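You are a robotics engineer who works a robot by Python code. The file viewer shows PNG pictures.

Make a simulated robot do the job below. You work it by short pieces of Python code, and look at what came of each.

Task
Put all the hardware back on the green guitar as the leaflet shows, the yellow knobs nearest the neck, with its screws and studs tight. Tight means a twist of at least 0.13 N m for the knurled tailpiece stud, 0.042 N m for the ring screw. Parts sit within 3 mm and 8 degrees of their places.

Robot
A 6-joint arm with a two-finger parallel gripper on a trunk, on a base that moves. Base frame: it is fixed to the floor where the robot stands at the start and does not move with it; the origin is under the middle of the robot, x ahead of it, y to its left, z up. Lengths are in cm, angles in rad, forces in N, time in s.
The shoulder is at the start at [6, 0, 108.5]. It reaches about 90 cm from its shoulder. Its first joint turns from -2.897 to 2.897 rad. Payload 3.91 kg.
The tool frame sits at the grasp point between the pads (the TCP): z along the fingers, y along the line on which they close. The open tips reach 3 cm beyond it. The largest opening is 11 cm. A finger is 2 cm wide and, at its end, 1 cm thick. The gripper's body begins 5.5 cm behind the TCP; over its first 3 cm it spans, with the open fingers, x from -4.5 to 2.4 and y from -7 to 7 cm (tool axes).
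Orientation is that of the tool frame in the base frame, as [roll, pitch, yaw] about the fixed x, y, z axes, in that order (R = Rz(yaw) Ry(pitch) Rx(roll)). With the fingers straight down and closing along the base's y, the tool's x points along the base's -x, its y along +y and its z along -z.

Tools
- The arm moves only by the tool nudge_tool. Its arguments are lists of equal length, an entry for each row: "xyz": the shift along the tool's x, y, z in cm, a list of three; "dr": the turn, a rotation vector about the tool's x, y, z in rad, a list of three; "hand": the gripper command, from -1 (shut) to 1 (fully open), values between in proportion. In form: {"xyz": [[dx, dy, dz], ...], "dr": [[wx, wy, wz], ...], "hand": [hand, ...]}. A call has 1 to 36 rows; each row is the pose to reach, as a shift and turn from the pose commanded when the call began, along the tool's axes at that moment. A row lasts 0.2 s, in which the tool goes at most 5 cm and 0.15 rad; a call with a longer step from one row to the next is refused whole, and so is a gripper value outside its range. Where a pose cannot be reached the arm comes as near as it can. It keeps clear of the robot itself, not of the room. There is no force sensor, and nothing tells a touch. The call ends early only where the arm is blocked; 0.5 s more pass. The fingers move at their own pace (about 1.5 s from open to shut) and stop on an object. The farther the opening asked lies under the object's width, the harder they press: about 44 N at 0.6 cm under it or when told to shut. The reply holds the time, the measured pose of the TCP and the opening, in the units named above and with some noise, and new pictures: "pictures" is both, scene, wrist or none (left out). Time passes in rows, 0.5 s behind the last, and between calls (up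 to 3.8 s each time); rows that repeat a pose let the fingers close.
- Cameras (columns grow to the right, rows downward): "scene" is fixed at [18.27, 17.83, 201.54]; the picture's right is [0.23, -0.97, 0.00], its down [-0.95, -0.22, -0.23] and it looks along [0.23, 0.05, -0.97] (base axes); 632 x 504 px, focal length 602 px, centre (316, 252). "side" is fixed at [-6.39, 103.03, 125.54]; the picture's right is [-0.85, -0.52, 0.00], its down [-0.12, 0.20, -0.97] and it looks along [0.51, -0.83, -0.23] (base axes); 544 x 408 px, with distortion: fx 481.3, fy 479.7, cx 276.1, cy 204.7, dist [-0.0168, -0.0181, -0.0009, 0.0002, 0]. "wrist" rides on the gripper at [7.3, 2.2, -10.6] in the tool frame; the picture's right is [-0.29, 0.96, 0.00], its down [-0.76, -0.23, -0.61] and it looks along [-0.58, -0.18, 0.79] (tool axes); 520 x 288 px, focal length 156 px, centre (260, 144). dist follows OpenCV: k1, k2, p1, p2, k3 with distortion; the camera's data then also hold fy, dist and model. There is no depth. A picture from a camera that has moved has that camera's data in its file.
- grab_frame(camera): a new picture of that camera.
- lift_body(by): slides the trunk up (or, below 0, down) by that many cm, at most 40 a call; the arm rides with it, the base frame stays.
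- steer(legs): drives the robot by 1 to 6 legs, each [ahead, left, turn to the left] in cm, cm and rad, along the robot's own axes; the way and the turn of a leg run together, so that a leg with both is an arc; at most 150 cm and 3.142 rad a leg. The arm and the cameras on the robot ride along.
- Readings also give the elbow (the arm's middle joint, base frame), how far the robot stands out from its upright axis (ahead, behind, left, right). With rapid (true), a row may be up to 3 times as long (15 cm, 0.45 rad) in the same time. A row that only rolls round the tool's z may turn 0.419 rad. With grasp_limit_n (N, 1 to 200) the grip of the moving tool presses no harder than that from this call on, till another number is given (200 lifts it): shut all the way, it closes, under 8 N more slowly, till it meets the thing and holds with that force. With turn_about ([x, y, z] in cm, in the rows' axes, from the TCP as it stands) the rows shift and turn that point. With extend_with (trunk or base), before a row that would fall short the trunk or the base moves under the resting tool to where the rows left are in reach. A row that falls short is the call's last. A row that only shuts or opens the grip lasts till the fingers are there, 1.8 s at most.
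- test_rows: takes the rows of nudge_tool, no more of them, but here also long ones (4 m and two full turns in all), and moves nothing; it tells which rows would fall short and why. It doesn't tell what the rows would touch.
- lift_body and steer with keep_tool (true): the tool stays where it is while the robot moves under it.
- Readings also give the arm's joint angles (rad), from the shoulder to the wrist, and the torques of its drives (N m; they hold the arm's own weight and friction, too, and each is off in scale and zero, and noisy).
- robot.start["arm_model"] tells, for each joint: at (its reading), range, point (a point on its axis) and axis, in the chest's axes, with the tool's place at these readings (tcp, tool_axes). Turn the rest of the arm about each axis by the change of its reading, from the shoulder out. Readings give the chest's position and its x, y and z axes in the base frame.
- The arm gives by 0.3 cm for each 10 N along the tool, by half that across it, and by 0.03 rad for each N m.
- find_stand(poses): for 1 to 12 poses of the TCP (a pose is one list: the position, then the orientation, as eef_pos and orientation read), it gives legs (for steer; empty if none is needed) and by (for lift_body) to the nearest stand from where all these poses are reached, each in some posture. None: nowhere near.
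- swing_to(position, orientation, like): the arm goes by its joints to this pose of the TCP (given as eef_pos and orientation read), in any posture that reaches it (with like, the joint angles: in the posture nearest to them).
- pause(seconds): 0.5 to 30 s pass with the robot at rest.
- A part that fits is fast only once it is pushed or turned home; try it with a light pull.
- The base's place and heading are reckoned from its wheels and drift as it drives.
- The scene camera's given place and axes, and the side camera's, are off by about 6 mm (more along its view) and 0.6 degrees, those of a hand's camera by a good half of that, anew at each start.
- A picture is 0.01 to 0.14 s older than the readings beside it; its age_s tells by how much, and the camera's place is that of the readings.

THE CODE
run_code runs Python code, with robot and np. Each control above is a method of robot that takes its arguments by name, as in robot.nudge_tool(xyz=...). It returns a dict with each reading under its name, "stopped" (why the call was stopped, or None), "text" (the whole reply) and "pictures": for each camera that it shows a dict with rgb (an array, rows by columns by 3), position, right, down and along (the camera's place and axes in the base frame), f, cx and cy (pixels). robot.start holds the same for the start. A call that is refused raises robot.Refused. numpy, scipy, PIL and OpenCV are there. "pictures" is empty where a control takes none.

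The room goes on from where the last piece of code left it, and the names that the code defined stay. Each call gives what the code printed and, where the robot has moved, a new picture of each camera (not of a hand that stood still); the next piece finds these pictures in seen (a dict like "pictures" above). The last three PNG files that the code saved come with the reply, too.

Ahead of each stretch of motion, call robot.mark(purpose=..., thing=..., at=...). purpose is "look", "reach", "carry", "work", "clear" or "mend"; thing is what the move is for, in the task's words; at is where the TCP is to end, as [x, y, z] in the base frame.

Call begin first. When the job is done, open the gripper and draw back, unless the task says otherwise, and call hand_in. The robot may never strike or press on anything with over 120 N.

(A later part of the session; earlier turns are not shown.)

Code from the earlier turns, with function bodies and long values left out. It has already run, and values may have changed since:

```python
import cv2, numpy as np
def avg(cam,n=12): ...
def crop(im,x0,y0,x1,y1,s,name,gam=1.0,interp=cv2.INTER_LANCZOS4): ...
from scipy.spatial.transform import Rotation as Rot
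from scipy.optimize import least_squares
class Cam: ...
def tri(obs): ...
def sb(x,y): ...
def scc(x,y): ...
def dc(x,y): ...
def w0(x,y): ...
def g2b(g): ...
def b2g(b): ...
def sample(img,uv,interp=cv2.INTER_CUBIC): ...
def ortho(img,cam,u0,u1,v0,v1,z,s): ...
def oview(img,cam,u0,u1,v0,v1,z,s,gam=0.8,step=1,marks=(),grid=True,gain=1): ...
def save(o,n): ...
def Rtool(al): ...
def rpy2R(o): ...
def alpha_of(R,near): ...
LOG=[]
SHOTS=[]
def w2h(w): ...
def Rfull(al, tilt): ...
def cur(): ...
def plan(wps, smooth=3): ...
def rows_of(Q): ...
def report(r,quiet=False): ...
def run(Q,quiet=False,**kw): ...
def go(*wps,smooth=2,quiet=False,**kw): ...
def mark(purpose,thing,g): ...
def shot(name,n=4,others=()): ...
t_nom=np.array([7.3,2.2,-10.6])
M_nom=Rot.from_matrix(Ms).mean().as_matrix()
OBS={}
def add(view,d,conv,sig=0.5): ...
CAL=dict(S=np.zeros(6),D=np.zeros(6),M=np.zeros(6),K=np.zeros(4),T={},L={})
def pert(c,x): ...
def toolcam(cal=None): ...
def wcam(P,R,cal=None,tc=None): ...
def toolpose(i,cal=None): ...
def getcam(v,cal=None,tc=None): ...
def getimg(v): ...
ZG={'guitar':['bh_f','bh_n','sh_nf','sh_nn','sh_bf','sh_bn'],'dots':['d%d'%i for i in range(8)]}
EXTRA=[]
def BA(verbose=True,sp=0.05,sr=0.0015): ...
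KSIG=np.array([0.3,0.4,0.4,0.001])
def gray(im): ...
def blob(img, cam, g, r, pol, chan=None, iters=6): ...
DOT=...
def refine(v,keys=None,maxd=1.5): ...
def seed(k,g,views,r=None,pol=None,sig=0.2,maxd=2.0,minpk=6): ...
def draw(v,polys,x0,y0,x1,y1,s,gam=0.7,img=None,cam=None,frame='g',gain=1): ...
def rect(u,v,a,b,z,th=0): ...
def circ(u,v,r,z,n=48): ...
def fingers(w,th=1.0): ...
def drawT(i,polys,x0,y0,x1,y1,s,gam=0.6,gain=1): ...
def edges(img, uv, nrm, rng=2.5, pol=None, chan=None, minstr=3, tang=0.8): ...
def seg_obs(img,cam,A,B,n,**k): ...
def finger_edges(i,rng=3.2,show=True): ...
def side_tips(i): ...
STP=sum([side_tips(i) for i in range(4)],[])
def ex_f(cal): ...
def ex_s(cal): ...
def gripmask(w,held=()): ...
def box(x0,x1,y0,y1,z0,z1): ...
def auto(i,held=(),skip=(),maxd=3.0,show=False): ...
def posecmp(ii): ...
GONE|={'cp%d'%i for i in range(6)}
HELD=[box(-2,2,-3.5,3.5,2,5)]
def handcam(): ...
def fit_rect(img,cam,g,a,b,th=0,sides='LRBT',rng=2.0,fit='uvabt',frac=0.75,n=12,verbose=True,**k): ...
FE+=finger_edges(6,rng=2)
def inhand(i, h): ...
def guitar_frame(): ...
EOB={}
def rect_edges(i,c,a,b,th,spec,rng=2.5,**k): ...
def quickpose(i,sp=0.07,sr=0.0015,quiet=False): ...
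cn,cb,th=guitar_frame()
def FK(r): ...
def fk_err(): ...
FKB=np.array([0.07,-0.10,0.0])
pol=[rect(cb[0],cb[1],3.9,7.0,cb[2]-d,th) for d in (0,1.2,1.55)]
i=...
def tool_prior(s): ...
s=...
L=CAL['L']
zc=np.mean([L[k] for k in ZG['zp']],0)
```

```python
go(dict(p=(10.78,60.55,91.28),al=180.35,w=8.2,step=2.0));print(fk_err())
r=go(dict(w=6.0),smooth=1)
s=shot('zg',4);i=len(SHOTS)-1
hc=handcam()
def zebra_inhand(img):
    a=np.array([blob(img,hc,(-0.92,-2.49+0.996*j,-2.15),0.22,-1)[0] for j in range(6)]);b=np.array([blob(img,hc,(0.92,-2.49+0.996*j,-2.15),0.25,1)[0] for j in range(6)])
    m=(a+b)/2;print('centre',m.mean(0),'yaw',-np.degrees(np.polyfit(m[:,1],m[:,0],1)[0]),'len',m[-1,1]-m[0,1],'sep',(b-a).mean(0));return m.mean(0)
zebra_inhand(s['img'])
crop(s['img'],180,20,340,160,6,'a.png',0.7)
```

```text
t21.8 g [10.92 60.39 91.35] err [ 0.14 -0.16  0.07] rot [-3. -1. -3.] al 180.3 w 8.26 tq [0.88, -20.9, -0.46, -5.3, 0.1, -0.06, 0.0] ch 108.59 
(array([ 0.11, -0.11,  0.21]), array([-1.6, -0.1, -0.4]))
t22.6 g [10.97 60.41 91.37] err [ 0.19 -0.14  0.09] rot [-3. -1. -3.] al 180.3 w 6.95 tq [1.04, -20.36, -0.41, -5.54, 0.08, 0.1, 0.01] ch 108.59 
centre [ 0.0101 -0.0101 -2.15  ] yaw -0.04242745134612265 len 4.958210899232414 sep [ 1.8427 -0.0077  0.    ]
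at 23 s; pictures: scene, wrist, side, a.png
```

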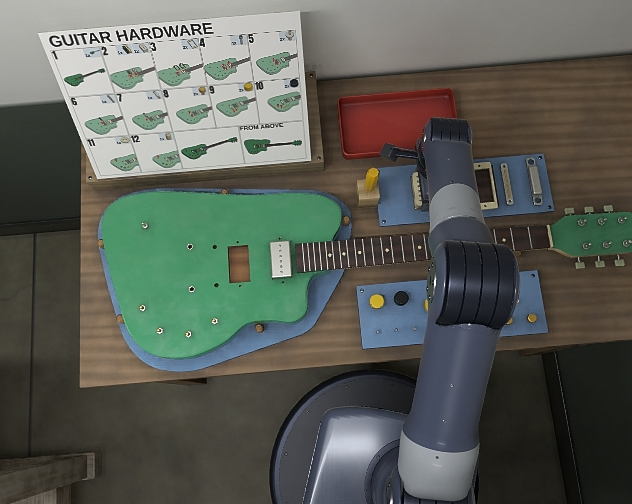

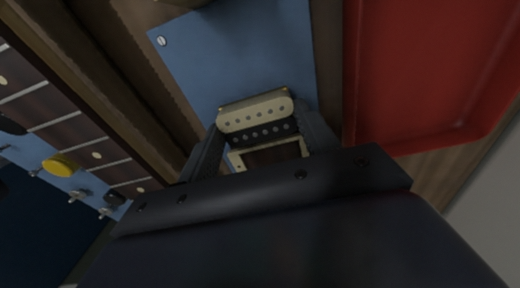

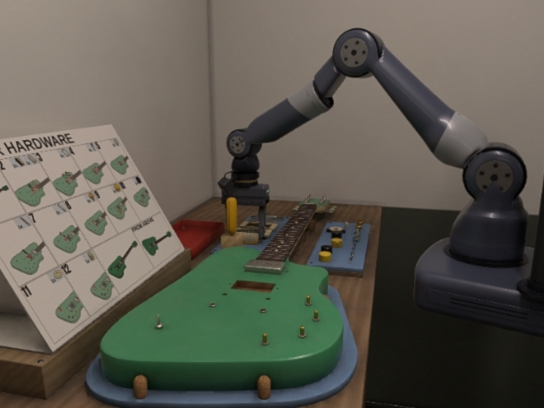

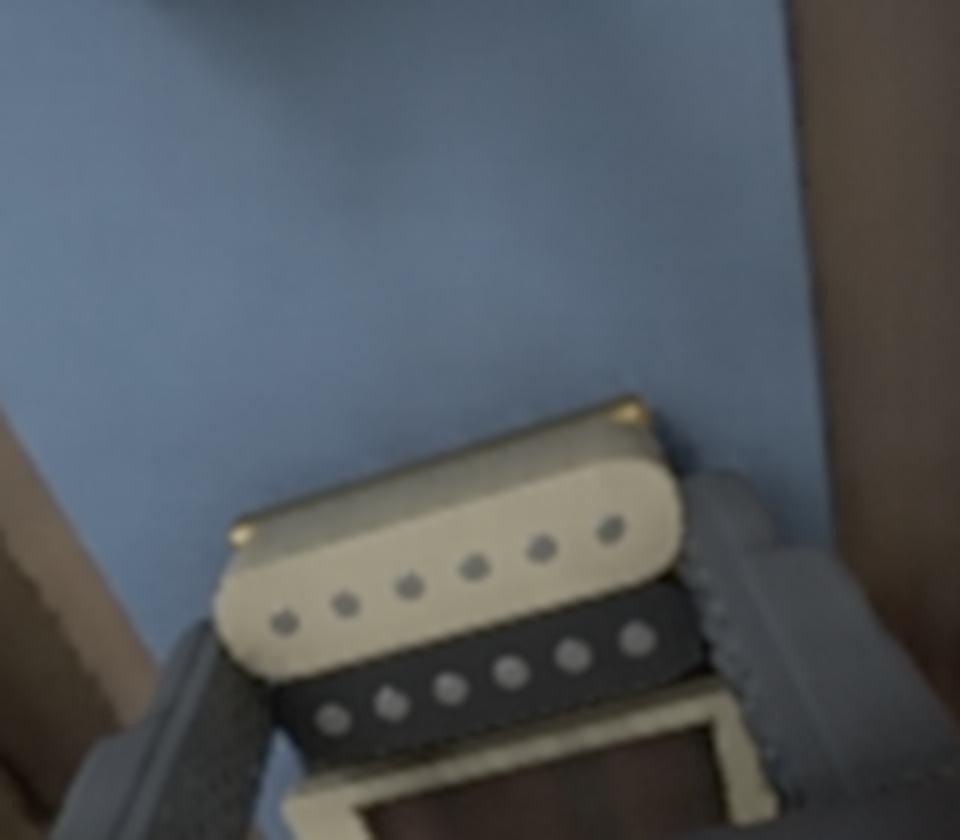

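```python
GONE|=set(ZG['zp'])
mark('carry','black-and-cream pickup',(-25.75,47.82,94.8))
go(dict(z=95.5,step=2.5),dict(p=(10.5,56,100),al=190),dict(p=(5,49,102),al=225),dict(p=(-17,47,103),al=290))
s=shot('z2',6,('side',));i=len(SHOTS)-1;auto(i,HELD,show=True);crop(s['img'],0,0,520,200,3,'a.png',0.7)
go(dict(p=(-25.8,47.9,102),al=360))
s=shot('z3',6,('side',));i=len(SHOTS)-1;auto(i,HELD,show=True);crop(s['img'],0,0,520,200,3,'b.png',0.7)
zebra_inhand(s['img'])
```

```text
t26.7 g [-17.03  46.89 103.03] err [-0.03 -0.11  0.03] rot [-2.  2. -3.] al 290.0 w 6.95 tq [1.3, -15.48, -0.44, -6.01, 0.17, -0.06, -0.01] ch 108.48 
shot 13 {'d0': (2.1, 0.2), 'd1': (2.2, 0.0), 'd2': (2.3, 0.1), 'd3': (2.5, 0.0), 'd4': (2.9, 0.1), 'sh_nn': (1.6, 0.4), 'sh_bn': (1.0, 0.1), 'bh_n': (0.8, 0.1)}
t29.3 g [-25.81  47.68 102.18] err [-0.01 -0.22  0.18] rot [ 4. -2. -2.] al 360.0 w 6.95 tq [0.94, -17.97, -0.54, -6.31, 0.0, -0.06, 0.03] ch 108.48 
shot 14 {}
centre [-0.0078  0.0242 -2.15  ] yaw 0.4707180046387097 len 5.192158473481509 sep [ 1.9207 -0.0209  0.    ]
at 29 s; pictures: scene, wrist, side, a.png, b.png
```

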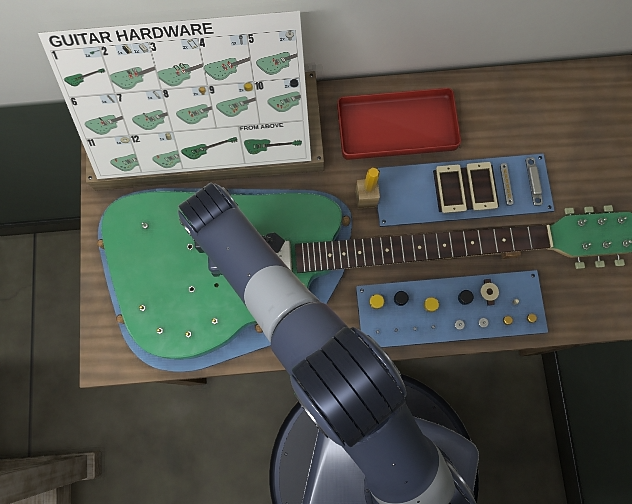

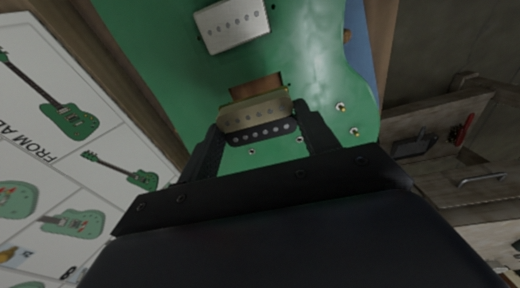

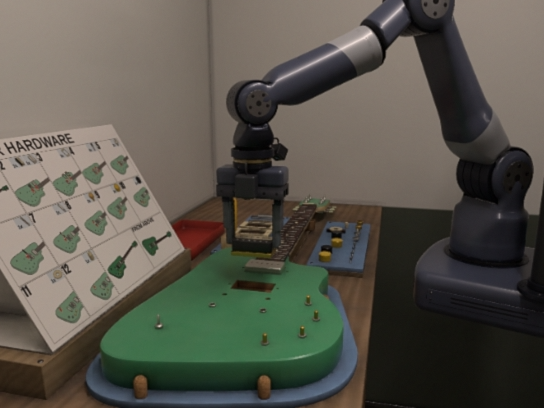

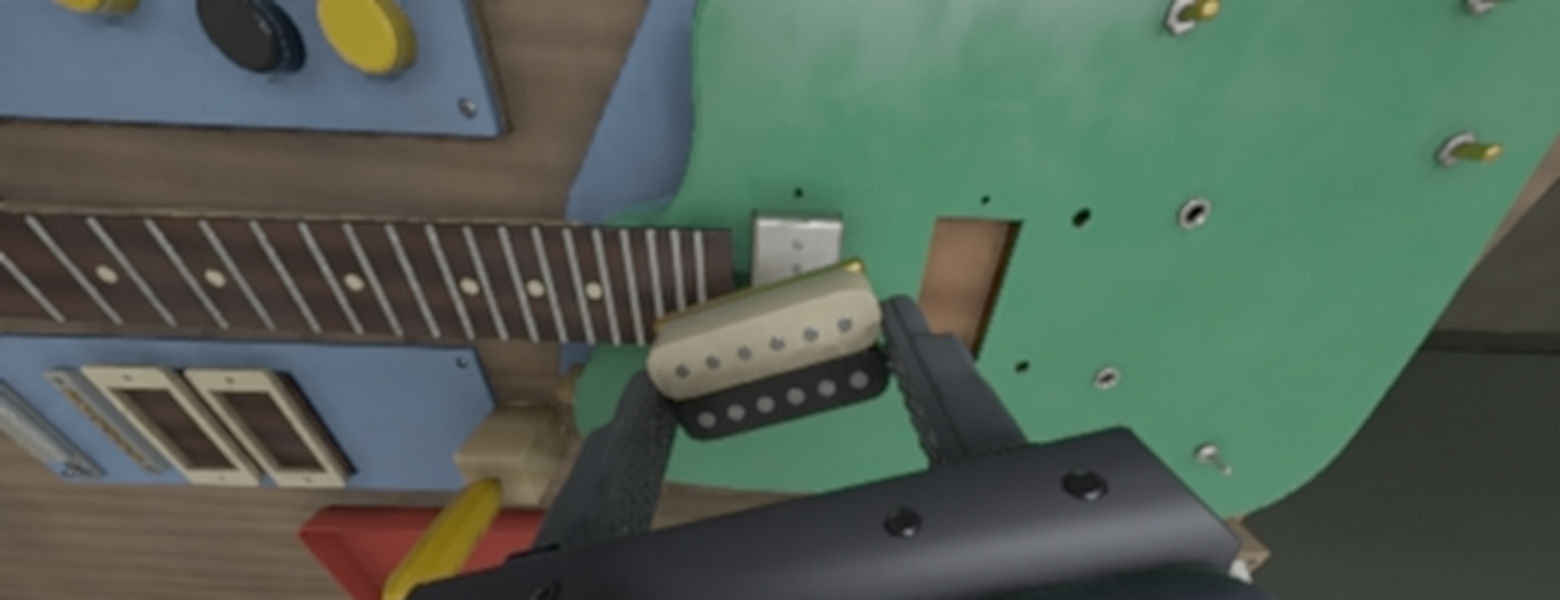

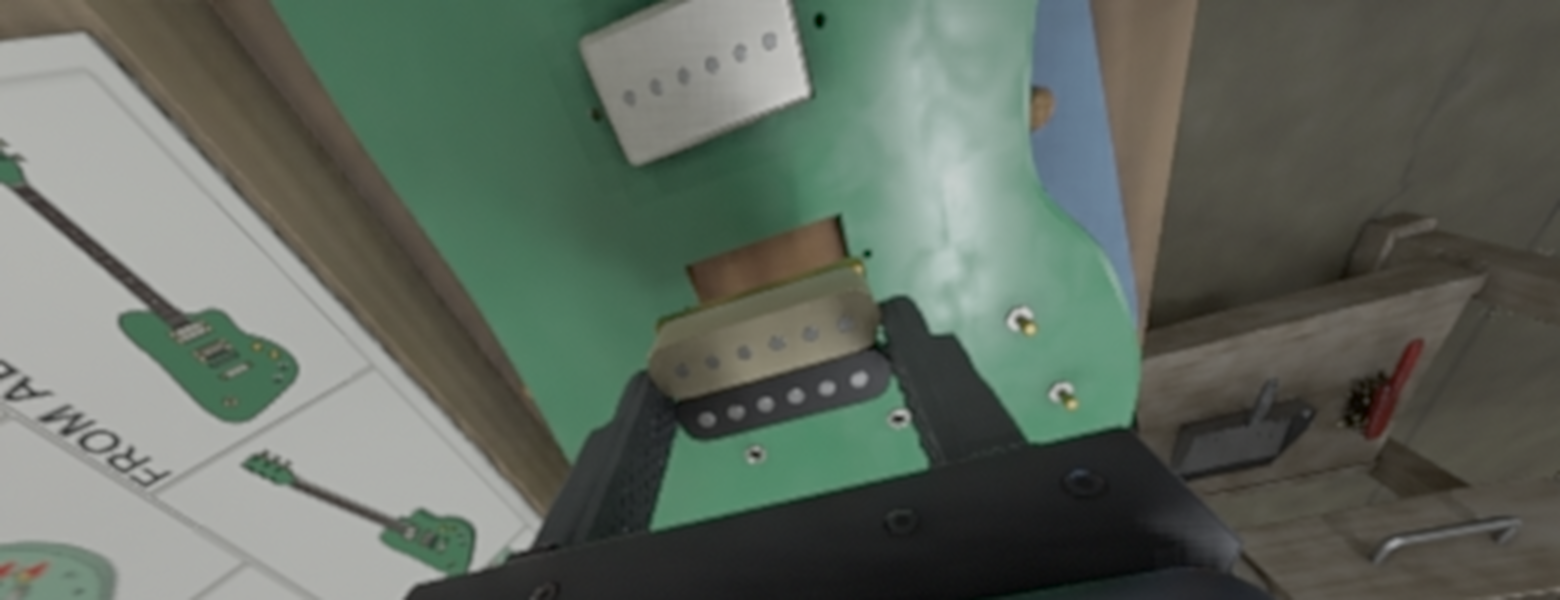

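```python
add(13,dict(th_n=(1194,213),th_f=(1106,377),m1=(467,106),bm1=(461,362)),w0,0.35)
add(13,dict(bh_f=(1022,367)),w0,0.3)
add(14,dict(sh_nf=(597,115),sh_nn=(819,20),sh_bn=(867,253),th_f=(755,454),th_n=(898,418)),w0,0.35)
DOT['th_f']=(0.3,-1);DOT['th_n']=(0.3,-1);ZG['th']=['th_f','th_n']
for v in(13,14,'S'): refine(v,['th_f','th_n','bh_f','sh_nn','sh_bn'])
BA();posecmp([6,11,13,14])
for k in ['sh_nf','sh_nn','sh_bf','sh_bn','bh_f','bh_n','th_f','th_n','d0','d7']: print(k,CAL['L'][k].round(2),CAL['sd']['L'][k].round(2))
crop(SHOTS[14]['img'],30,90,170,200,10,'a.png',0.7)
```

```text
cost 60.68783990041398 773
S [-1.033   0.4809  0.383   0.0126  0.0021  0.0032] +- [0.2813 0.326  0.1615 0.0028 0.0026 0.0012]
D [ 0.1692  0.0269 -0.5404  0.0028  0.0034  0.0031] +- [0.2225 0.1716 0.2633 0.0019 0.0022 0.0016]
M [-0.3829  0.158   0.4151 -0.0046 -0.0008  0.0114] +- [0.0386 0.0326 0.0585 0.0012 0.0019 0.0012]
K [-0.1158 -0.0559 -0.2656 -0.0001] +- [0.2503 0.2285 0.2887 0.0006]
S 47 rms 0.15 [] 
D 21 rms 0.36 [] 
11 18 rms 0.11 [] [-0.0407  0.0061 -0.0543 -0.     -0.0001 -0.0004]
13 13 rms 0.15 [] [ 0.0093 -0.0128  0.0835 -0.0004 -0.0002 -0.0001]
14 5 rms 0.13 [] [ 0.028  -0.077  -0.0061 -0.0008 -0.0004  0.0001]
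6 c1 BA-cmd [ 0.    0.03  0.09  1.16 -3.37 -1.8 ] eef [-0.02  0.02  0.1   0.6  -4.   -2.45] cam [ 0.07  0.08  0.05  2.12 -3.14 -1.9 ]
11 z1 BA-cmd [ 0.21 -0.18  0.21  0.68  0.23 -0.87] eef [ 0.24 -0.11  0.2  -0.59 -1.   -0.45] cam [ 0.22 -0.12  0.26  1.85  0.46 -0.3 ]
13 z2 BA-cmd [-0.   -0.08  0.13 -2.55  0.98 -4.18] eef [-0.03 -0.11  0.03 -1.82  2.1  -2.63] cam [ 0.01 -0.06  0.02 -2.96  1.09 -5.14]
14 z3 BA-cmd [ 0.05 -0.21  0.09  2.95 -2.36 -2.37] eef [-0.01 -0.22  0.18  3.59 -2.   -2.36] cam [-0.1  -0.23 -0.02  2.59 -1.39 -1.91]
sh_nf [-17.98  52.05  91.53] [0.03 0.04 0.07]
sh_nn [-17.94  43.59  91.53] [0.03 0.03 0.07]
sh_bf [-25.95  52.04  91.53] [0.05 0.05 0.07]
sh_bn [-25.92  43.56  91.53] [0.04 0.04 0.07]
bh_f [-30.34  51.46  91.53] [0.05 0.05 0.07]
bh_n [-30.32  44.07  91.53] [0.05 0.04 0.07]
th_f [-34.94  51.82  91.81] [0.06 0.05 0.08]
th_n [-34.9   43.66  91.82] [0.06 0.04 0.08]
d0 [-8.77 47.88 92.24] [0.03 0.03 0.05]
d7 [24.02 48.01 92.24] [0.05 0.04 0.05]
at 29 s; pictures: a.png
```

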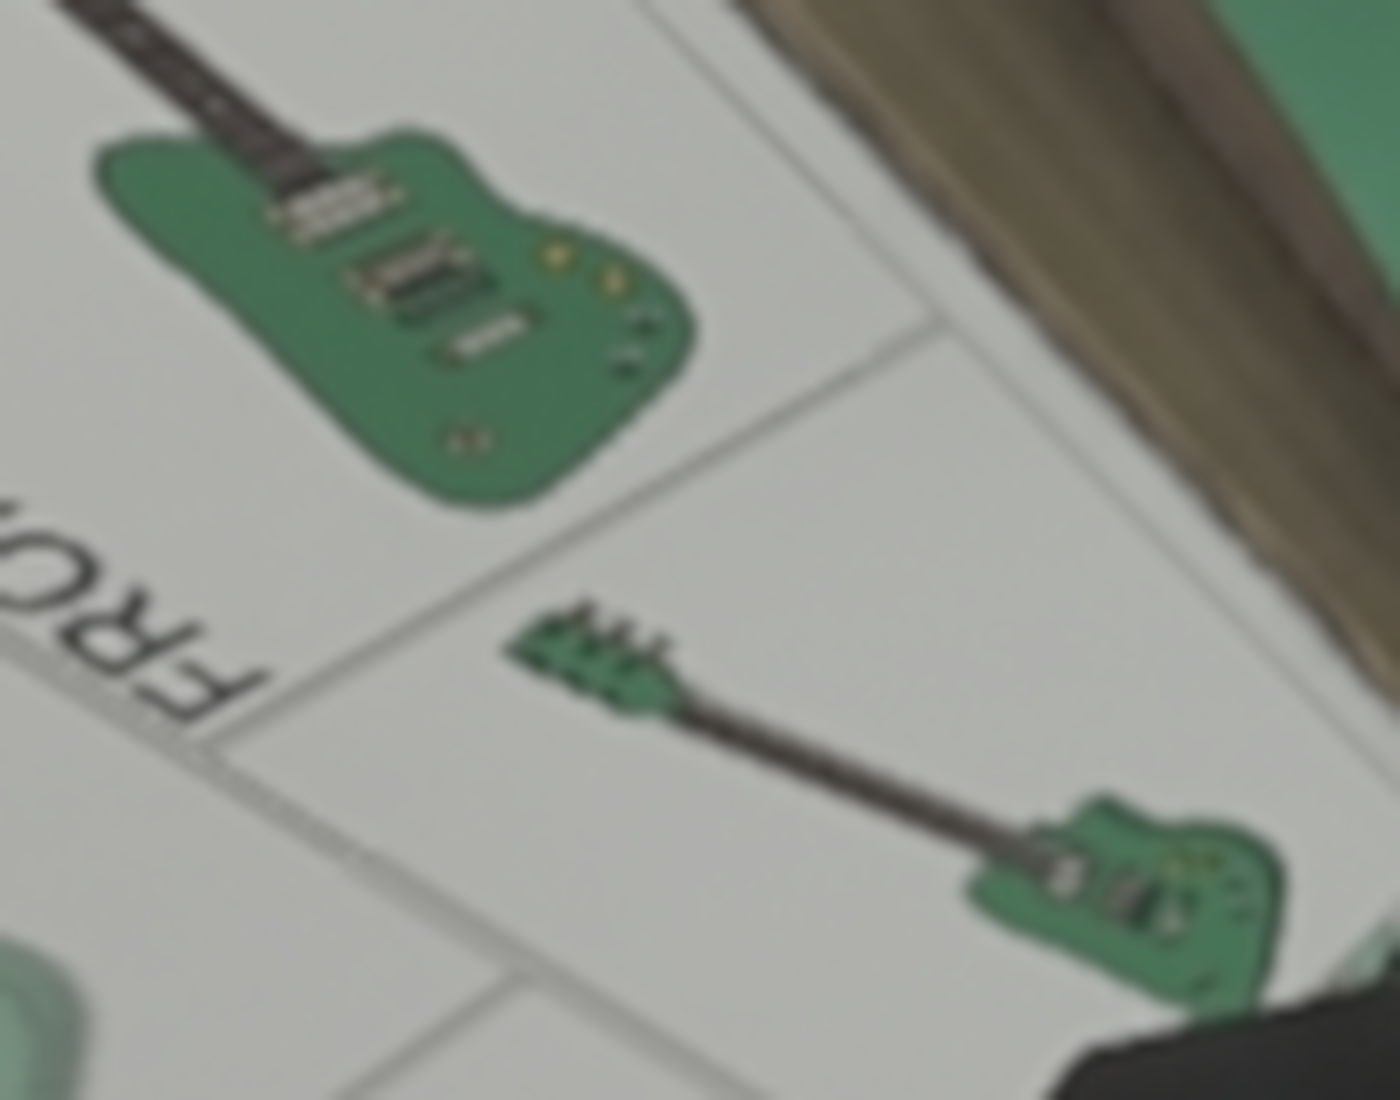

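```python
CAL['F']=np.zeros(3)  # finger half-width, half-opening, tip-z offsets
def BA(verbose=True,sp=0.045,sr=0.0012,last=4):
    views=sorted({v for v,k in OBS if not isinstance(v,str)}); names=sorted({k for v,k in OBS})
    for k in names:
        if k not in CAL['L']:
            o=[(getcam(v),OBS[(v,kk)][0]) for v,kk in OBS if kk==k]
            CAL['L'][k]=b2g(tri(o)[0]) if len(o)>1 else b2g(o[0][0].onz(o[0][1],90.))
    L0=np.array([CAL['L'][k] for k in names])
    x0=np.r_[CAL['S'],CAL['D'],CAL['M'],CAL['K'],CAL['F'],np.ravel([CAL['T'].get(v,np.zeros(6)) for v in views]),L0.ravel()]
    nv=len(views); idx={k:i for i,k in enumerate(names)}; by={}
    for (v,k),(uv,sg) in OBS.items(): by.setdefault(v,[]).append((idx[k],uv,sg))
    by={v:(np.array([a[0] for a in l]),np.array([a[1] for a in l]),np.array([a[2] for a in l])) for v,l in by.items()}
    def unpack(x):
        L=x[25+6*nv:].reshape(-1,3)
        return dict(S=x[:6],D=x[6:12],M=x[12:18],K=x[18:22],F=x[22:25],T={v:x[25+6*i:31+6*i] for i,v in enumerate(views)},L={k:L[i] for i,k in enumerate(names)}),L
    def rob(e):
        n=np.linalg.norm(e,axis=1,keepdims=True)+1e-9
        return e/n*np.sqrt(4*np.log1p(n*n/4))
    def res(x):
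        cal,L=unpack(x);X=g2b(L);o=[];tc=toolcam(cal)
        for v,(ii,uv,sg) in by.items(): o.append(rob((getcam(v,cal,tc).proj(X[ii])-uv)/sg[:,None]).ravel())
        o+=[cal['S']/np.r_[[.7]*3,[.01]*3],cal['D']/np.r_[[.7]*3,[.01]*3],cal['M']/np.r_[[.35]*3,[.006]*3],cal['K']/KSIG,cal['F']/0.08]
        for v in views: o.append(cal['T'][v]/np.r_[[sp]*3,[sr]*3])
        for g,l in ZG.items():
            z=L[[idx[k] for k in l if k in idx],2]
            if len(z): o.append((z-z.mean())/0.01)
        o.append((L-L0).ravel()/20)
        for f in EXTRA: o.append(np.ravel(f(cal)))
        return np.concatenate(o)
    sol=least_squares(res,x0,x_scale='jac',max_nfev=12,ftol=1e-4)
    cal,L=unpack(sol.x)
    for k in 'SDMKF': CAL[k]=cal[k].copy()
    CAL['T'].update(cal['T']);CAL['L'].update(cal['L'])
    cov=np.linalg.pinv(sol.jac.T@sol.jac); sd=np.sqrt(np.diag(cov)); CAL['sd'],_=unpack(sd)
    if verbose:
        print('cost %.1f'%sol.cost,len(sol.fun))
        for k in 'MKF': print(k,CAL[k],'+-',CAL['sd'][k])
        for v,(ii,uv,sg) in by.items():
            e=getcam(v).proj(g2b(L[ii]))-uv; n=np.linalg.norm(e,axis=1); bad=[(names[i],round(float(a),1)) for i,a,s_ in zip(ii,n,sg) if a>3*s_]
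            if v in views[-last:] or bad: print(v,len(ii),'rms %.2f'%np.sqrt((n**2).mean()),bad, CAL['T'].get(v,''))
def fadj(X,F): return X+[np.sign(X[0])*F[0],np.sign(X[1])*F[1],F[2]]
def ex_f(cal):
    tc=toolcam(cal); e=np.array([(tc.proj(fadj(X,cal['F']))-uv)@n for X,uv,n,*_ in FE])/0.6
    return np.sign(e)*np.sqrt(4*np.log1p(e*e/4))
def ex_s(cal):
    c=getcam('D',cal);o=[]
    for i,X,uv in STP:
        P,R=toolpose(i,cal); o.append((c.proj(P+R@fadj(X,cal['F']))-uv)/0.4)
    return o
EXTRA[:]=[ex_f,ex_s]
BA();posecmp([6,11,13,14])
for k in ['sh_nf','sh_nn','sh_bf','sh_bn','bh_f','bh_n','th_f','th_n','d0','d7','zb0','zb5']: print(k,CAL['L'][k].round(2),CAL['sd']['L'][k].round(2))
hc=handcam()
for j in (12,13): zebra_inhand(SHOTS[j]['img'])
print(np.array([blob(SHOTS[6]['img'],hc,(0,-2.48+0.992*j,-2.1),0.2,-1)[0] for j in (0,5)]))
```

```text
cost 51.0 776
M [-0.3291  0.1935  0.2821 -0.0042 -0.0024  0.0109] +- [0.0399 0.0301 0.0975 0.0011 0.0019 0.0011]
K [ 0.0157  0.0246 -0.1165  0.0001] +- [0.2487 0.223  0.2866 0.0006]
F [-0.0264  0.0949 -0.0139] +- [0.0264 0.0213 0.0772]
6 5 rms 0.60 [] [-0.0324 -0.0057  0.0122 -0.0001  0.0003 -0.    ]
11 18 rms 0.11 [] [-0.0387 -0.0036 -0.0594 -0.     -0.0001 -0.0003]
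13 13 rms 0.15 [] [ 0.0251  0.0012  0.0713 -0.0002 -0.0003 -0.    ]
14 5 rms 0.12 [] [ 0.0269 -0.0363 -0.011  -0.0003 -0.0003  0.0001]
6 c1 BA-cmd [ 0.    0.02  0.09  1.1  -3.26 -1.64] eef [-0.02  0.02  0.1   0.6  -4.   -2.45] cam [ 0.07  0.08  0.05  2.12 -3.14 -1.9 ]
11 z1 BA-cmd [ 0.22 -0.18  0.21  0.77  0.24 -0.76] eef [ 0.24 -0.11  0.2  -0.59 -1.   -0.45] cam [ 0.22 -0.12  0.26  1.85  0.46 -0.3 ]
13 z2 BA-cmd [-0.01 -0.06  0.12 -2.46  1.14 -4.13] eef [-0.03 -0.11  0.03 -1.82  2.1  -2.63] cam [ 0.01 -0.06  0.02 -2.96  1.09 -5.14]
14 z3 BA-cmd [ 0.01 -0.2   0.08  3.   -1.91 -2.32] eef [-0.01 -0.22  0.18  3.59 -2.   -2.36] cam [-0.1  -0.23 -0.02  2.59 -1.39 -1.91]
sh_nf [-18.    52.05  91.62] [0.03 0.03 0.1 ]
sh_nn [-17.95  43.58  91.62] [0.03 0.03 0.1 ]
sh_bf [-25.98  52.04  91.62] [0.05 0.05 0.1 ]
sh_bn [-25.95  43.54  91.62] [0.03 0.03 0.1 ]
bh_f [-30.37  51.45  91.62] [0.05 0.04 0.1 ]
bh_n [-30.35  44.06  91.62] [0.05 0.04 0.1 ]
th_f [-34.97  51.82  91.91] [0.05 0.05 0.11]
th_n [-34.94  43.64  91.91] [0.05 0.04 0.11]
d0 [-8.78 47.87 92.33] [0.03 0.03 0.09]
d7 [24.02 48.02 92.33] [0.04 0.04 0.09]
zb0 [11.81 57.94 89.45] [0.04 0.03 0.1 ]
zb5 [11.79 62.93 89.45] [0.04 0.03 0.1 ]
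centre [ 0.0245 -0.0331 -2.15  ] yaw -0.03829024633636084 len 5.063293076451679 sep [ 1.8806 -0.0075  0.    ]
centre [ 0.0508 -0.0421 -2.15  ] yaw 0.05854469178894237 len 5.0689099558201365 sep [1.8828 0.0249 0.    ]
[[ 0.036  -2.5956 -2.1   ]
 [ 0.0004  2.5378 -2.1   ]]
at 29 s; pictures: none, as the robot has not moved
```

```python
cn,cb,th=guitar_frame();print(cn,cb,np.degrees(th))
for j in range(6): seed('np%d'%j,(cn[0]-0.0,cn[1]-2.5+1.0*j,92.85),[14],0.2,-1,0.3)
pp=np.array([b2g(getcam(14).onz(OBS[(14,'np%d'%j)][0],92.85)) for j in range(6)]);print(pp.mean(0),pp[5]-pp[0])
for j in range(6): CAL['L']['np%d'%j]=pp[j]
ZG['np']=['np%d'%j for j in range(6)]
go(dict(p=(-26.04,47.97,98),al=360.3),dict(z=96.3,step=1.0));print(fk_err())
s=shot('z4',6,('side',));i=len(SHOTS)-1
auto(i,HELD,show=True)
rect_edges(i,cb,3.9,7.05,th,dict(R=(.15,.9)),rng=2.5)
quickpose(i);posecmp([i]);ZH=(-0.07,0,-4.37);print(inhand(i,ZH))
save(draw(i,[rect(cb[0],cb[1],3.9,7.05,cb[2],th)],180,20,340,160,7),'a.png')
```

```text
[-17.9774  47.8126  91.6187] [-25.9668  47.7921  91.6179] 0.21517320155260625
[-17.988   47.8417  92.85  ] [0.0145 4.9819 0.    ]
t30.4 g [-25.92  47.99  96.51] err [0.12 0.02 0.21] rot [-3. -3.  1.] al 360.3 w 6.95 tq [0.67, -18.95, -0.35, -6.07, 0.03, -0.02, 0.04] ch 108.48 
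(array([-0.01,  0.07,  0.12]), array([-0.5, -0.7, -0.1]))
shot 15 {'sh_nf': (-0.4, -0.0), 'np1': (-0.4, -0.2), 'np2': (-0.5, -0.2), 'np3': (-0.7, -0.4), 'np4': (-0.7, -0.3), 'np5': (-0.9, -0.1)}
R [ 0.3 -1.3 -1.3 -1.2 -1.2 -1.2 -1.3 -1.4] 
quickpose [-0.0049  0.0079 -0.1805 -0.0005 -0.0007  0.0001] res/sig [-2.4, 0.4, 1.0, -0.8, 0.5, 0.0, 0.4, 1.0, -0.0, 1.1, 0.2, 0.5, -1.7, 1.5, 1.4, 1.4, 1.3, 1.4, 1.5, 1.7]
15 z4 BA-cmd [ 0.04  0.07 -0.04 -1.37 -2.6   0.44] eef [ 0.12  0.02  0.21 -2.57 -3.02  1.4 ] cam [ 0.04  0.12  0.08 -2.5  -2.02 -0.1 ]
[-25.9177  48.03    91.8872]
at 30 s; pictures: scene, wrist, side, a.png
```

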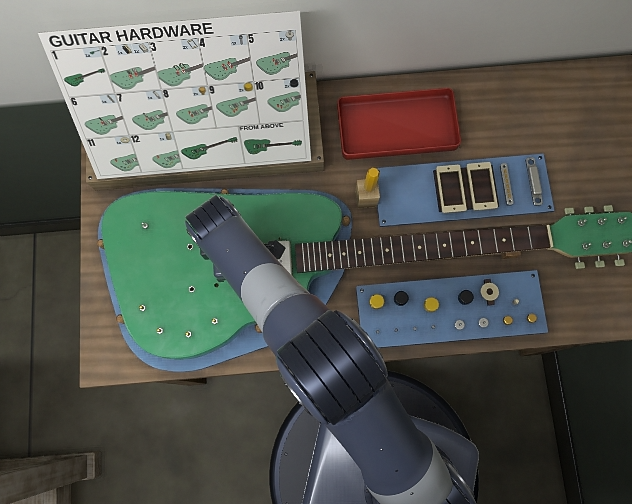

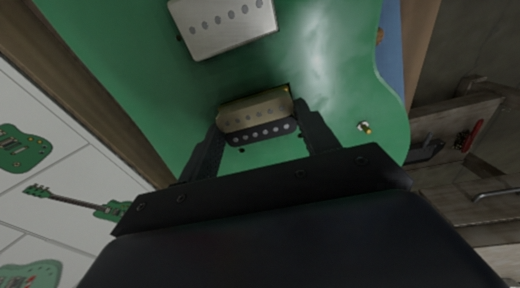

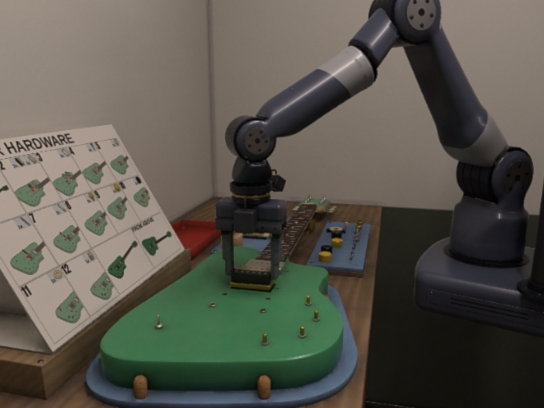

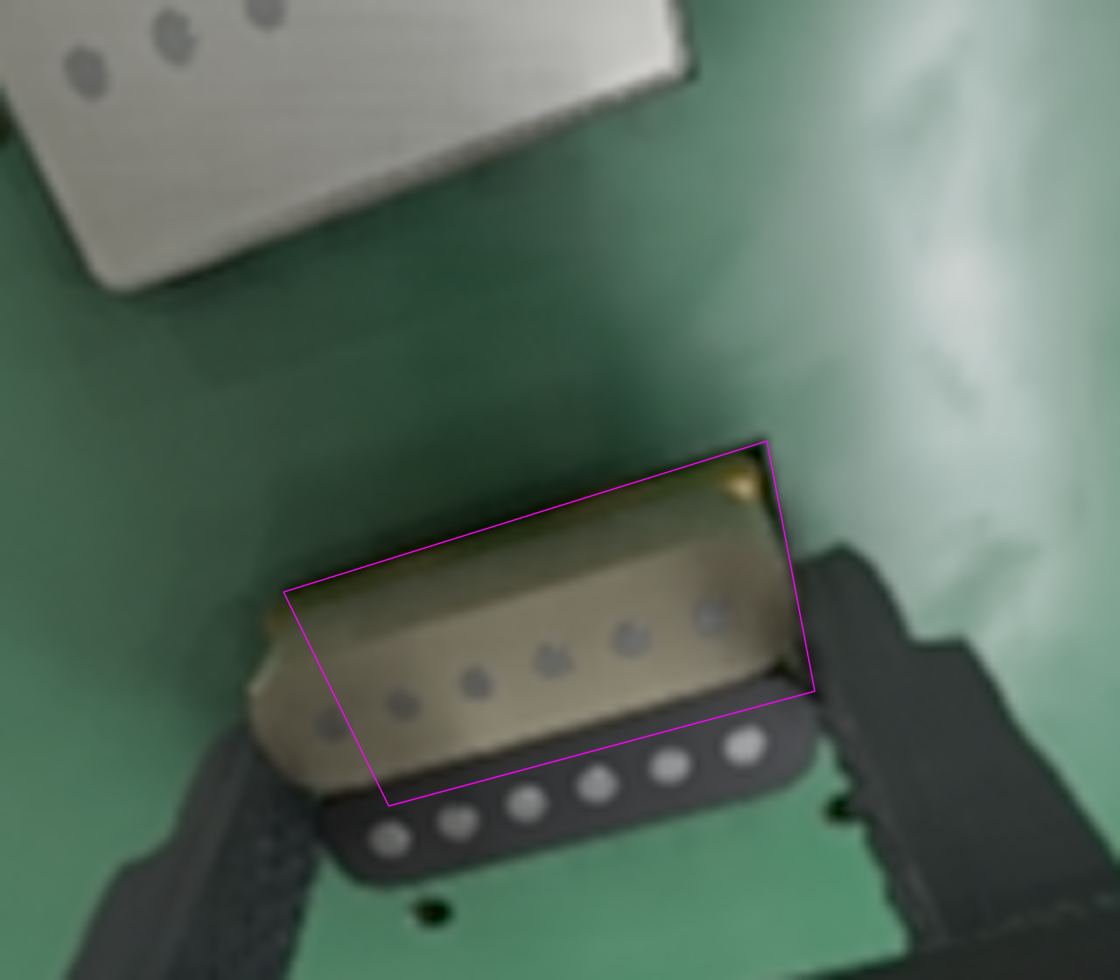

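```python
EOB.pop(15);OBS.pop((15,'sh_nf'))
add(15,dict(bh_f=(433,912)),lambda x,y:np.array([180+x/7,20+y/7]),0.3)
BA(last=2);posecmp([15]);print(inhand(15,ZH),CAL['L']['np0'],CAL['L']['np5'])
JI=[0,1,3,4,5,6]
def FKq(q6,r):
    q=np.zeros(7);q[JI]=q6; return FK({**r,'joint angles':q})
def IK(P,R,r,q0=None):
    q0=np.array(r['joint angles'])[JI] if q0 is None else q0
    def res(q):
        p,Rr=FKq(q,r); return np.r_[p-g2b(FKB)-P,30*Rot.from_matrix(Rr@R.T).as_rotvec()]
    return least_squares(res,q0).x
prev=None
for l in LOG:
    r=l['r'];qc=IK(l['P'],l['R'],r);qm=np.array(r['joint angles'])[JI]
    print(l['cmd'][:4].round(1),'err',((qm-qc)*1000).round(1),'dq',None if prev is None else ((qc-prev)*1000).round(0),r['chest position']);prev=qc
```

```text
cost 51.4 830
M [-0.3336  0.1947  0.2872 -0.0042 -0.0023  0.0111] +- [0.0378 0.0292 0.0968 0.0011 0.0019 0.001 ]
K [ 0.0045  0.0222 -0.128   0.    ] +- [0.247  0.2222 0.2855 0.0006]
F [-0.0263  0.0938 -0.0139] +- [0.0262 0.0207 0.0772]
14 11 rms 0.09 [] [ 0.0361 -0.0387 -0.0075 -0.0003 -0.0003  0.0001]
15 6 rms 0.06 [] [-0.0164  0.0016 -0.012  -0.0001  0.0001  0.0001]
15 z4 BA-cmd [ 0.04  0.05  0.13 -1.94 -1.96  0.46] eef [ 0.12  0.02  0.21 -2.57 -3.02  1.4 ] cam [ 0.04  0.12  0.08 -2.5  -2.02 -0.1 ]
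[-25.9181  48.0146  92.0556] [-18.0072  45.3482  93.1948] [-17.9909  50.2452  93.1949]
[ 17.  37. 108. 226.] err [-2.5  1.3 -2.2 -0.3  4.6  4.8] dq None [0.0, 0.05, 108.44]
[ 11.   49.  106.5 200. ] err [ 1.9  1.5 -4.4 -3.2  5.9  1.6] dq [-245.  253. -283.   -0.   30.  699.] [0.1, -0.01, 108.48]
[  8.5  59.  105.5 180. ] err [  2.2   6.9 -12.3  -0.3   7.9  -0.8] dq [ -84.  249. -362.    0.  113.  433.] [0.14, 0.01, 108.48]
[  5.6  59.7  96.5 180. ] err [ 2.2  2.4 -5.8 -0.4  8.   1.3] dq [ -56.  123.   80.    0. -202.   56.] [0.14, 0.01, 108.48]
[  5.4  59.8  91.4 180.2] err [ 0.5  1.  -3.1 -2.4  1.7  1.5] dq [  -3.   83.   23.   -0. -107.   -0.] [0.14, 0.02, 108.48]
[  5.4  59.8  91.4 180.2] err [ 0.7  1.1 -5.4 -3.4  2.9  1.3] dq [-0. -0.  0. -0. -0.  0.] [0.15, 0.01, 108.48]
[-15.5  47.8 103.  180.2] err [-1.5 -0.  -2.4 -3.3  1.9  3.5] dq [-455. -379.  259.   -0.  120.  455.] [0.02, 0.1, 108.38]
[-17.9  47.8  96.8 180. ] err [ 0.5 -3.2  6.1 -3.5 -3.3 -0.8] dq [ -47.  120.   26.    0. -147.   51.] [0.02, 0.12, 108.38]
[-18.   47.9  95.7 179.7] err [-1.9 -3.   2.5 -5.4  3.1  5.3] dq [ -2.  22.   2.  -0. -23.   6.] [0.03, 0.11, 108.38]
[-17.9  47.9  94.7 179.7] err [-1.2 -1.2  1.4 -3.5  1.4  5.4] dq [  1.  18.   6.   0. -24.  -1.] [0.02, 0.12, 108.38]
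[-17.9  47.9  94.3 179.7] err [-0.9 -9.6  1.  -3.5  8.7  5.2] dq [-0.  9.  0. -0. -9.  0.] [-0.01, 0.08, 108.4]
[-17.9  47.9  94.8 179.7] err [-0.9 -3.6  4.2 -3.4 -0.1  5.2] dq [  0. -11.  -1.  -0.  12.   0.] [0.02, 0.11, 108.38]
[ 10.8  60.4  96.  180.2] err [ 5.3 -8.8  5.3  1.6  3.1 -5.3] dq [ 601.  178. -373.   -0.  195. -609.] [0.08, -0.01, 108.59]
[ 10.8  60.5  91.3 180.4] err [ 2.1 -4.9  2.1 -0.4  4.4 -1.5] dq [ -2.  78.  14.   0. -92.  -1.] [0.08, -0.01, 108.59]
[ 10.8  60.5  91.3 180.4] err [ 4.1 -4.9  0.1 -0.4  7.4 -1.5] dq [-0. -0.  0. -0. -0.  0.] [0.08, -0.01, 108.59]
[-17.  47. 103. 290.] err [-0.1 -1.7 -0.5  2.6  4.7  3.5] dq [ -588.  -417.   333.     0.    85. -1326.] [-0.0, 0.15, 108.48]
[-25.8  47.9 102.  360. ] err [-2.8 -6.5  6.6 -2.4 -1.5  6.9] dq [ -152.   133.  -183.    -0.    50. -1069.] [-0.01, 0.17, 108.48]
[-26.   48.   96.3 360.3] err [ 0.4 -0.1 -4.2 -0.4  5.2 -0. ] dq [  -3.   88.   45.   -0. -133.   -2.] [-0.0, 0.19, 108.48]
at 30 s; pictures: none, as the robot has not moved
```

```python
go(dict(p=(-26.08,47.75,96.15),n=2),dict(z=95.6,step=0.3));print(fk_err())
s=shot('z5',6,('side',));i=len(SHOTS)-1
auto(i,HELD,show=True,skip=['sh_nf'])
seed('bh_f',CAL['L']['bh_f'],[i])
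quickpose(i);posecmp([i]);print(inhand(i,ZH))
save(draw(i,[rect(cb[0],cb[1],3.9,7.05,cb[2],th)],180,20,340,160,7,gain=1.5),'a.png')
save(draw('D',[],215,245,295,300,14,img=s['side']),'b.png')
```

```text
t31.8 g [-26.11  47.72  95.64] err [-0.03 -0.03  0.04] rot [-1. -1. -1.] al 360.3 w 6.95 tq [0.76, -17.95, -0.37, -5.47, 0.14, 0.24, -0.02] ch 108.48 
(array([-0.01, -0.01,  0.09]), array([-0.5, -0.7, -0.1]))
shot 16 {'np2': (0.1, 0.6), 'np3': (0.2, 0.4), 'np4': (0.5, 0.4), 'np5': (0.5, 0.3)}
quickpose [-0.0038 -0.0213  0.0597 -0.0003 -0.0001  0.0003] res/sig [0.5, -0.4, 0.4, 0.1, -0.5, 0.1, -0.6, 0.3, 0.2, -0.1]
16 z5 BA-cmd [ 0.04  0.01  0.09 -0.57 -1.46 -0.  ] eef [-0.03 -0.03  0.04 -0.59 -1.   -0.6 ] cam [ 0.1   0.09 -0.05 -0.77 -1.77 -0.02]
[-25.9637  47.7566  91.3151]
at 32 s; pictures: scene, wrist, side, a.png, b.png
```

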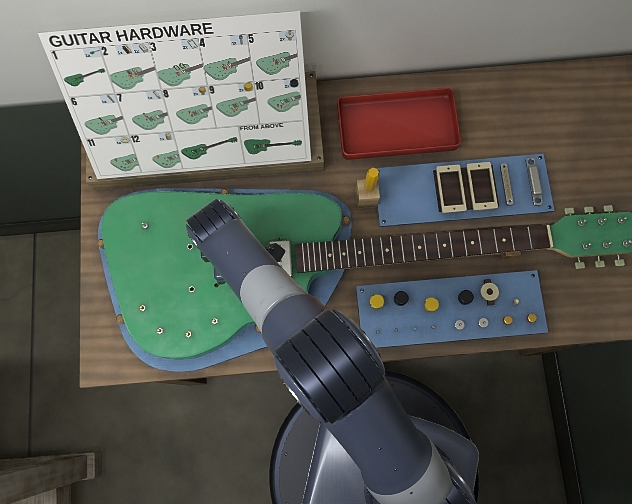

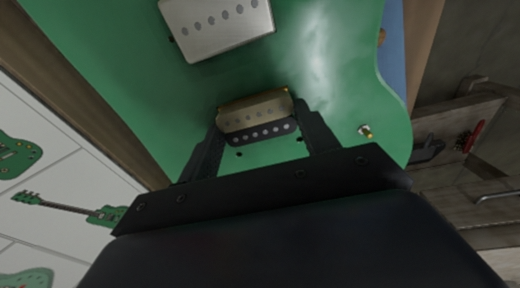

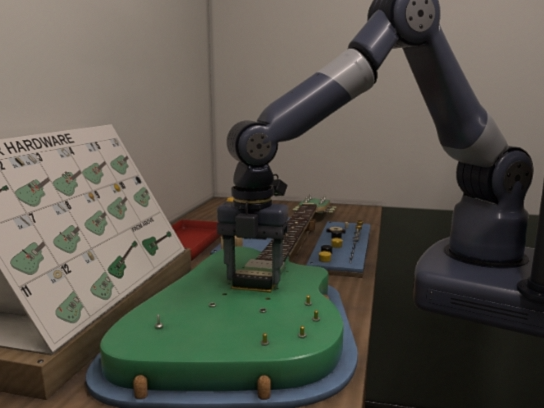

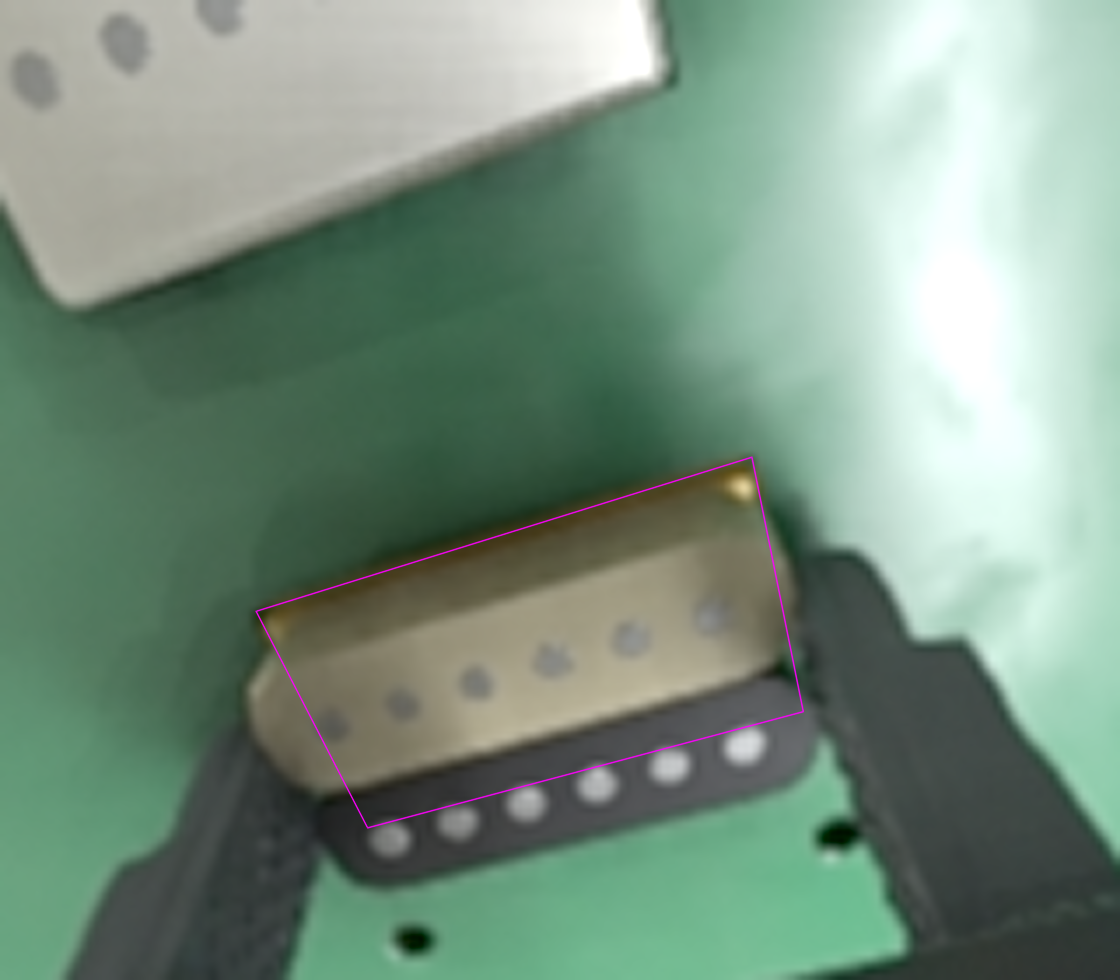

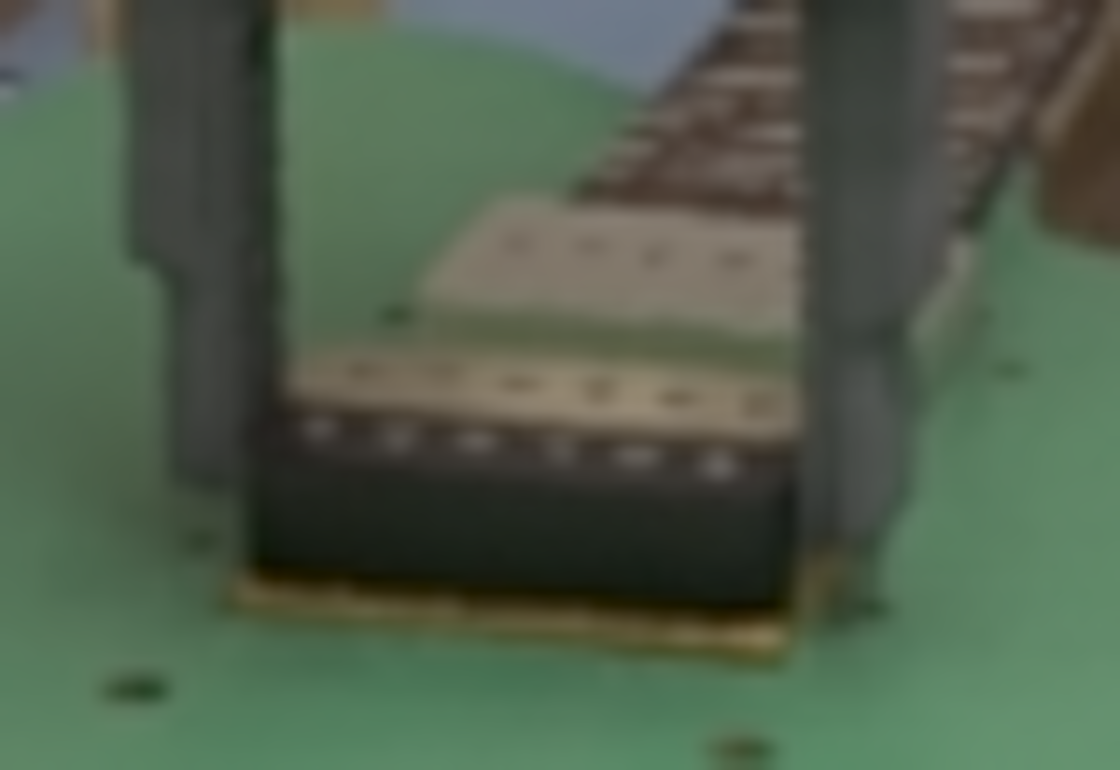

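```python
go(dict(p=(-26.08,47.77,95.15),step=0.25));print(fk_err())
s=shot('z6',6,('side',));i=len(SHOTS)-1
auto(i,HELD,show=True,skip=['sh_nf'])
seed('bh_f',CAL['L']['bh_f'],[i])
quickpose(i);posecmp([i]);print(inhand(i,ZH))
save(draw('D',[],215,245,295,300,10,img=s['side']),'b.png')
```

```text
t32.6 g [-26.02  47.73  95.25] err [ 0.06 -0.04  0.1 ] rot [-1. -1. -1.] al 360.3 w 6.95 tq [0.93, -17.77, -0.37, -4.93, 0.15, 0.18, -0.05] ch 108.48 
(array([ 0.02, -0.07,  0.08]), array([-1.3, -1.3, -0.1]))
shot 17 {'np2': (0.1, -0.1), 'np3': (0.5, -0.1), 'np4': (0.5, 0.0), 'np5': (0.5, -0.2)}
quickpose [ 0.0078  0.0033  0.0457 -0.0003 -0.0001  0.0004] res/sig [1.0, 0.3, -0.6, 0.1, -0.3, -0.5, -0.5, 0.2, 0.5, -0.2]
17 z6 BA-cmd [ 0.06 -0.01  0.15 -0.71 -1.1   0.02] eef [ 0.06 -0.04  0.1  -0.59 -1.   -0.6 ] cam [ 0.09  0.06  0.14 -0.21 -0.05 -0.31]
[-25.949   47.7562  90.9328]
at 33 s; pictures: scene, wrist, side, b.png
```

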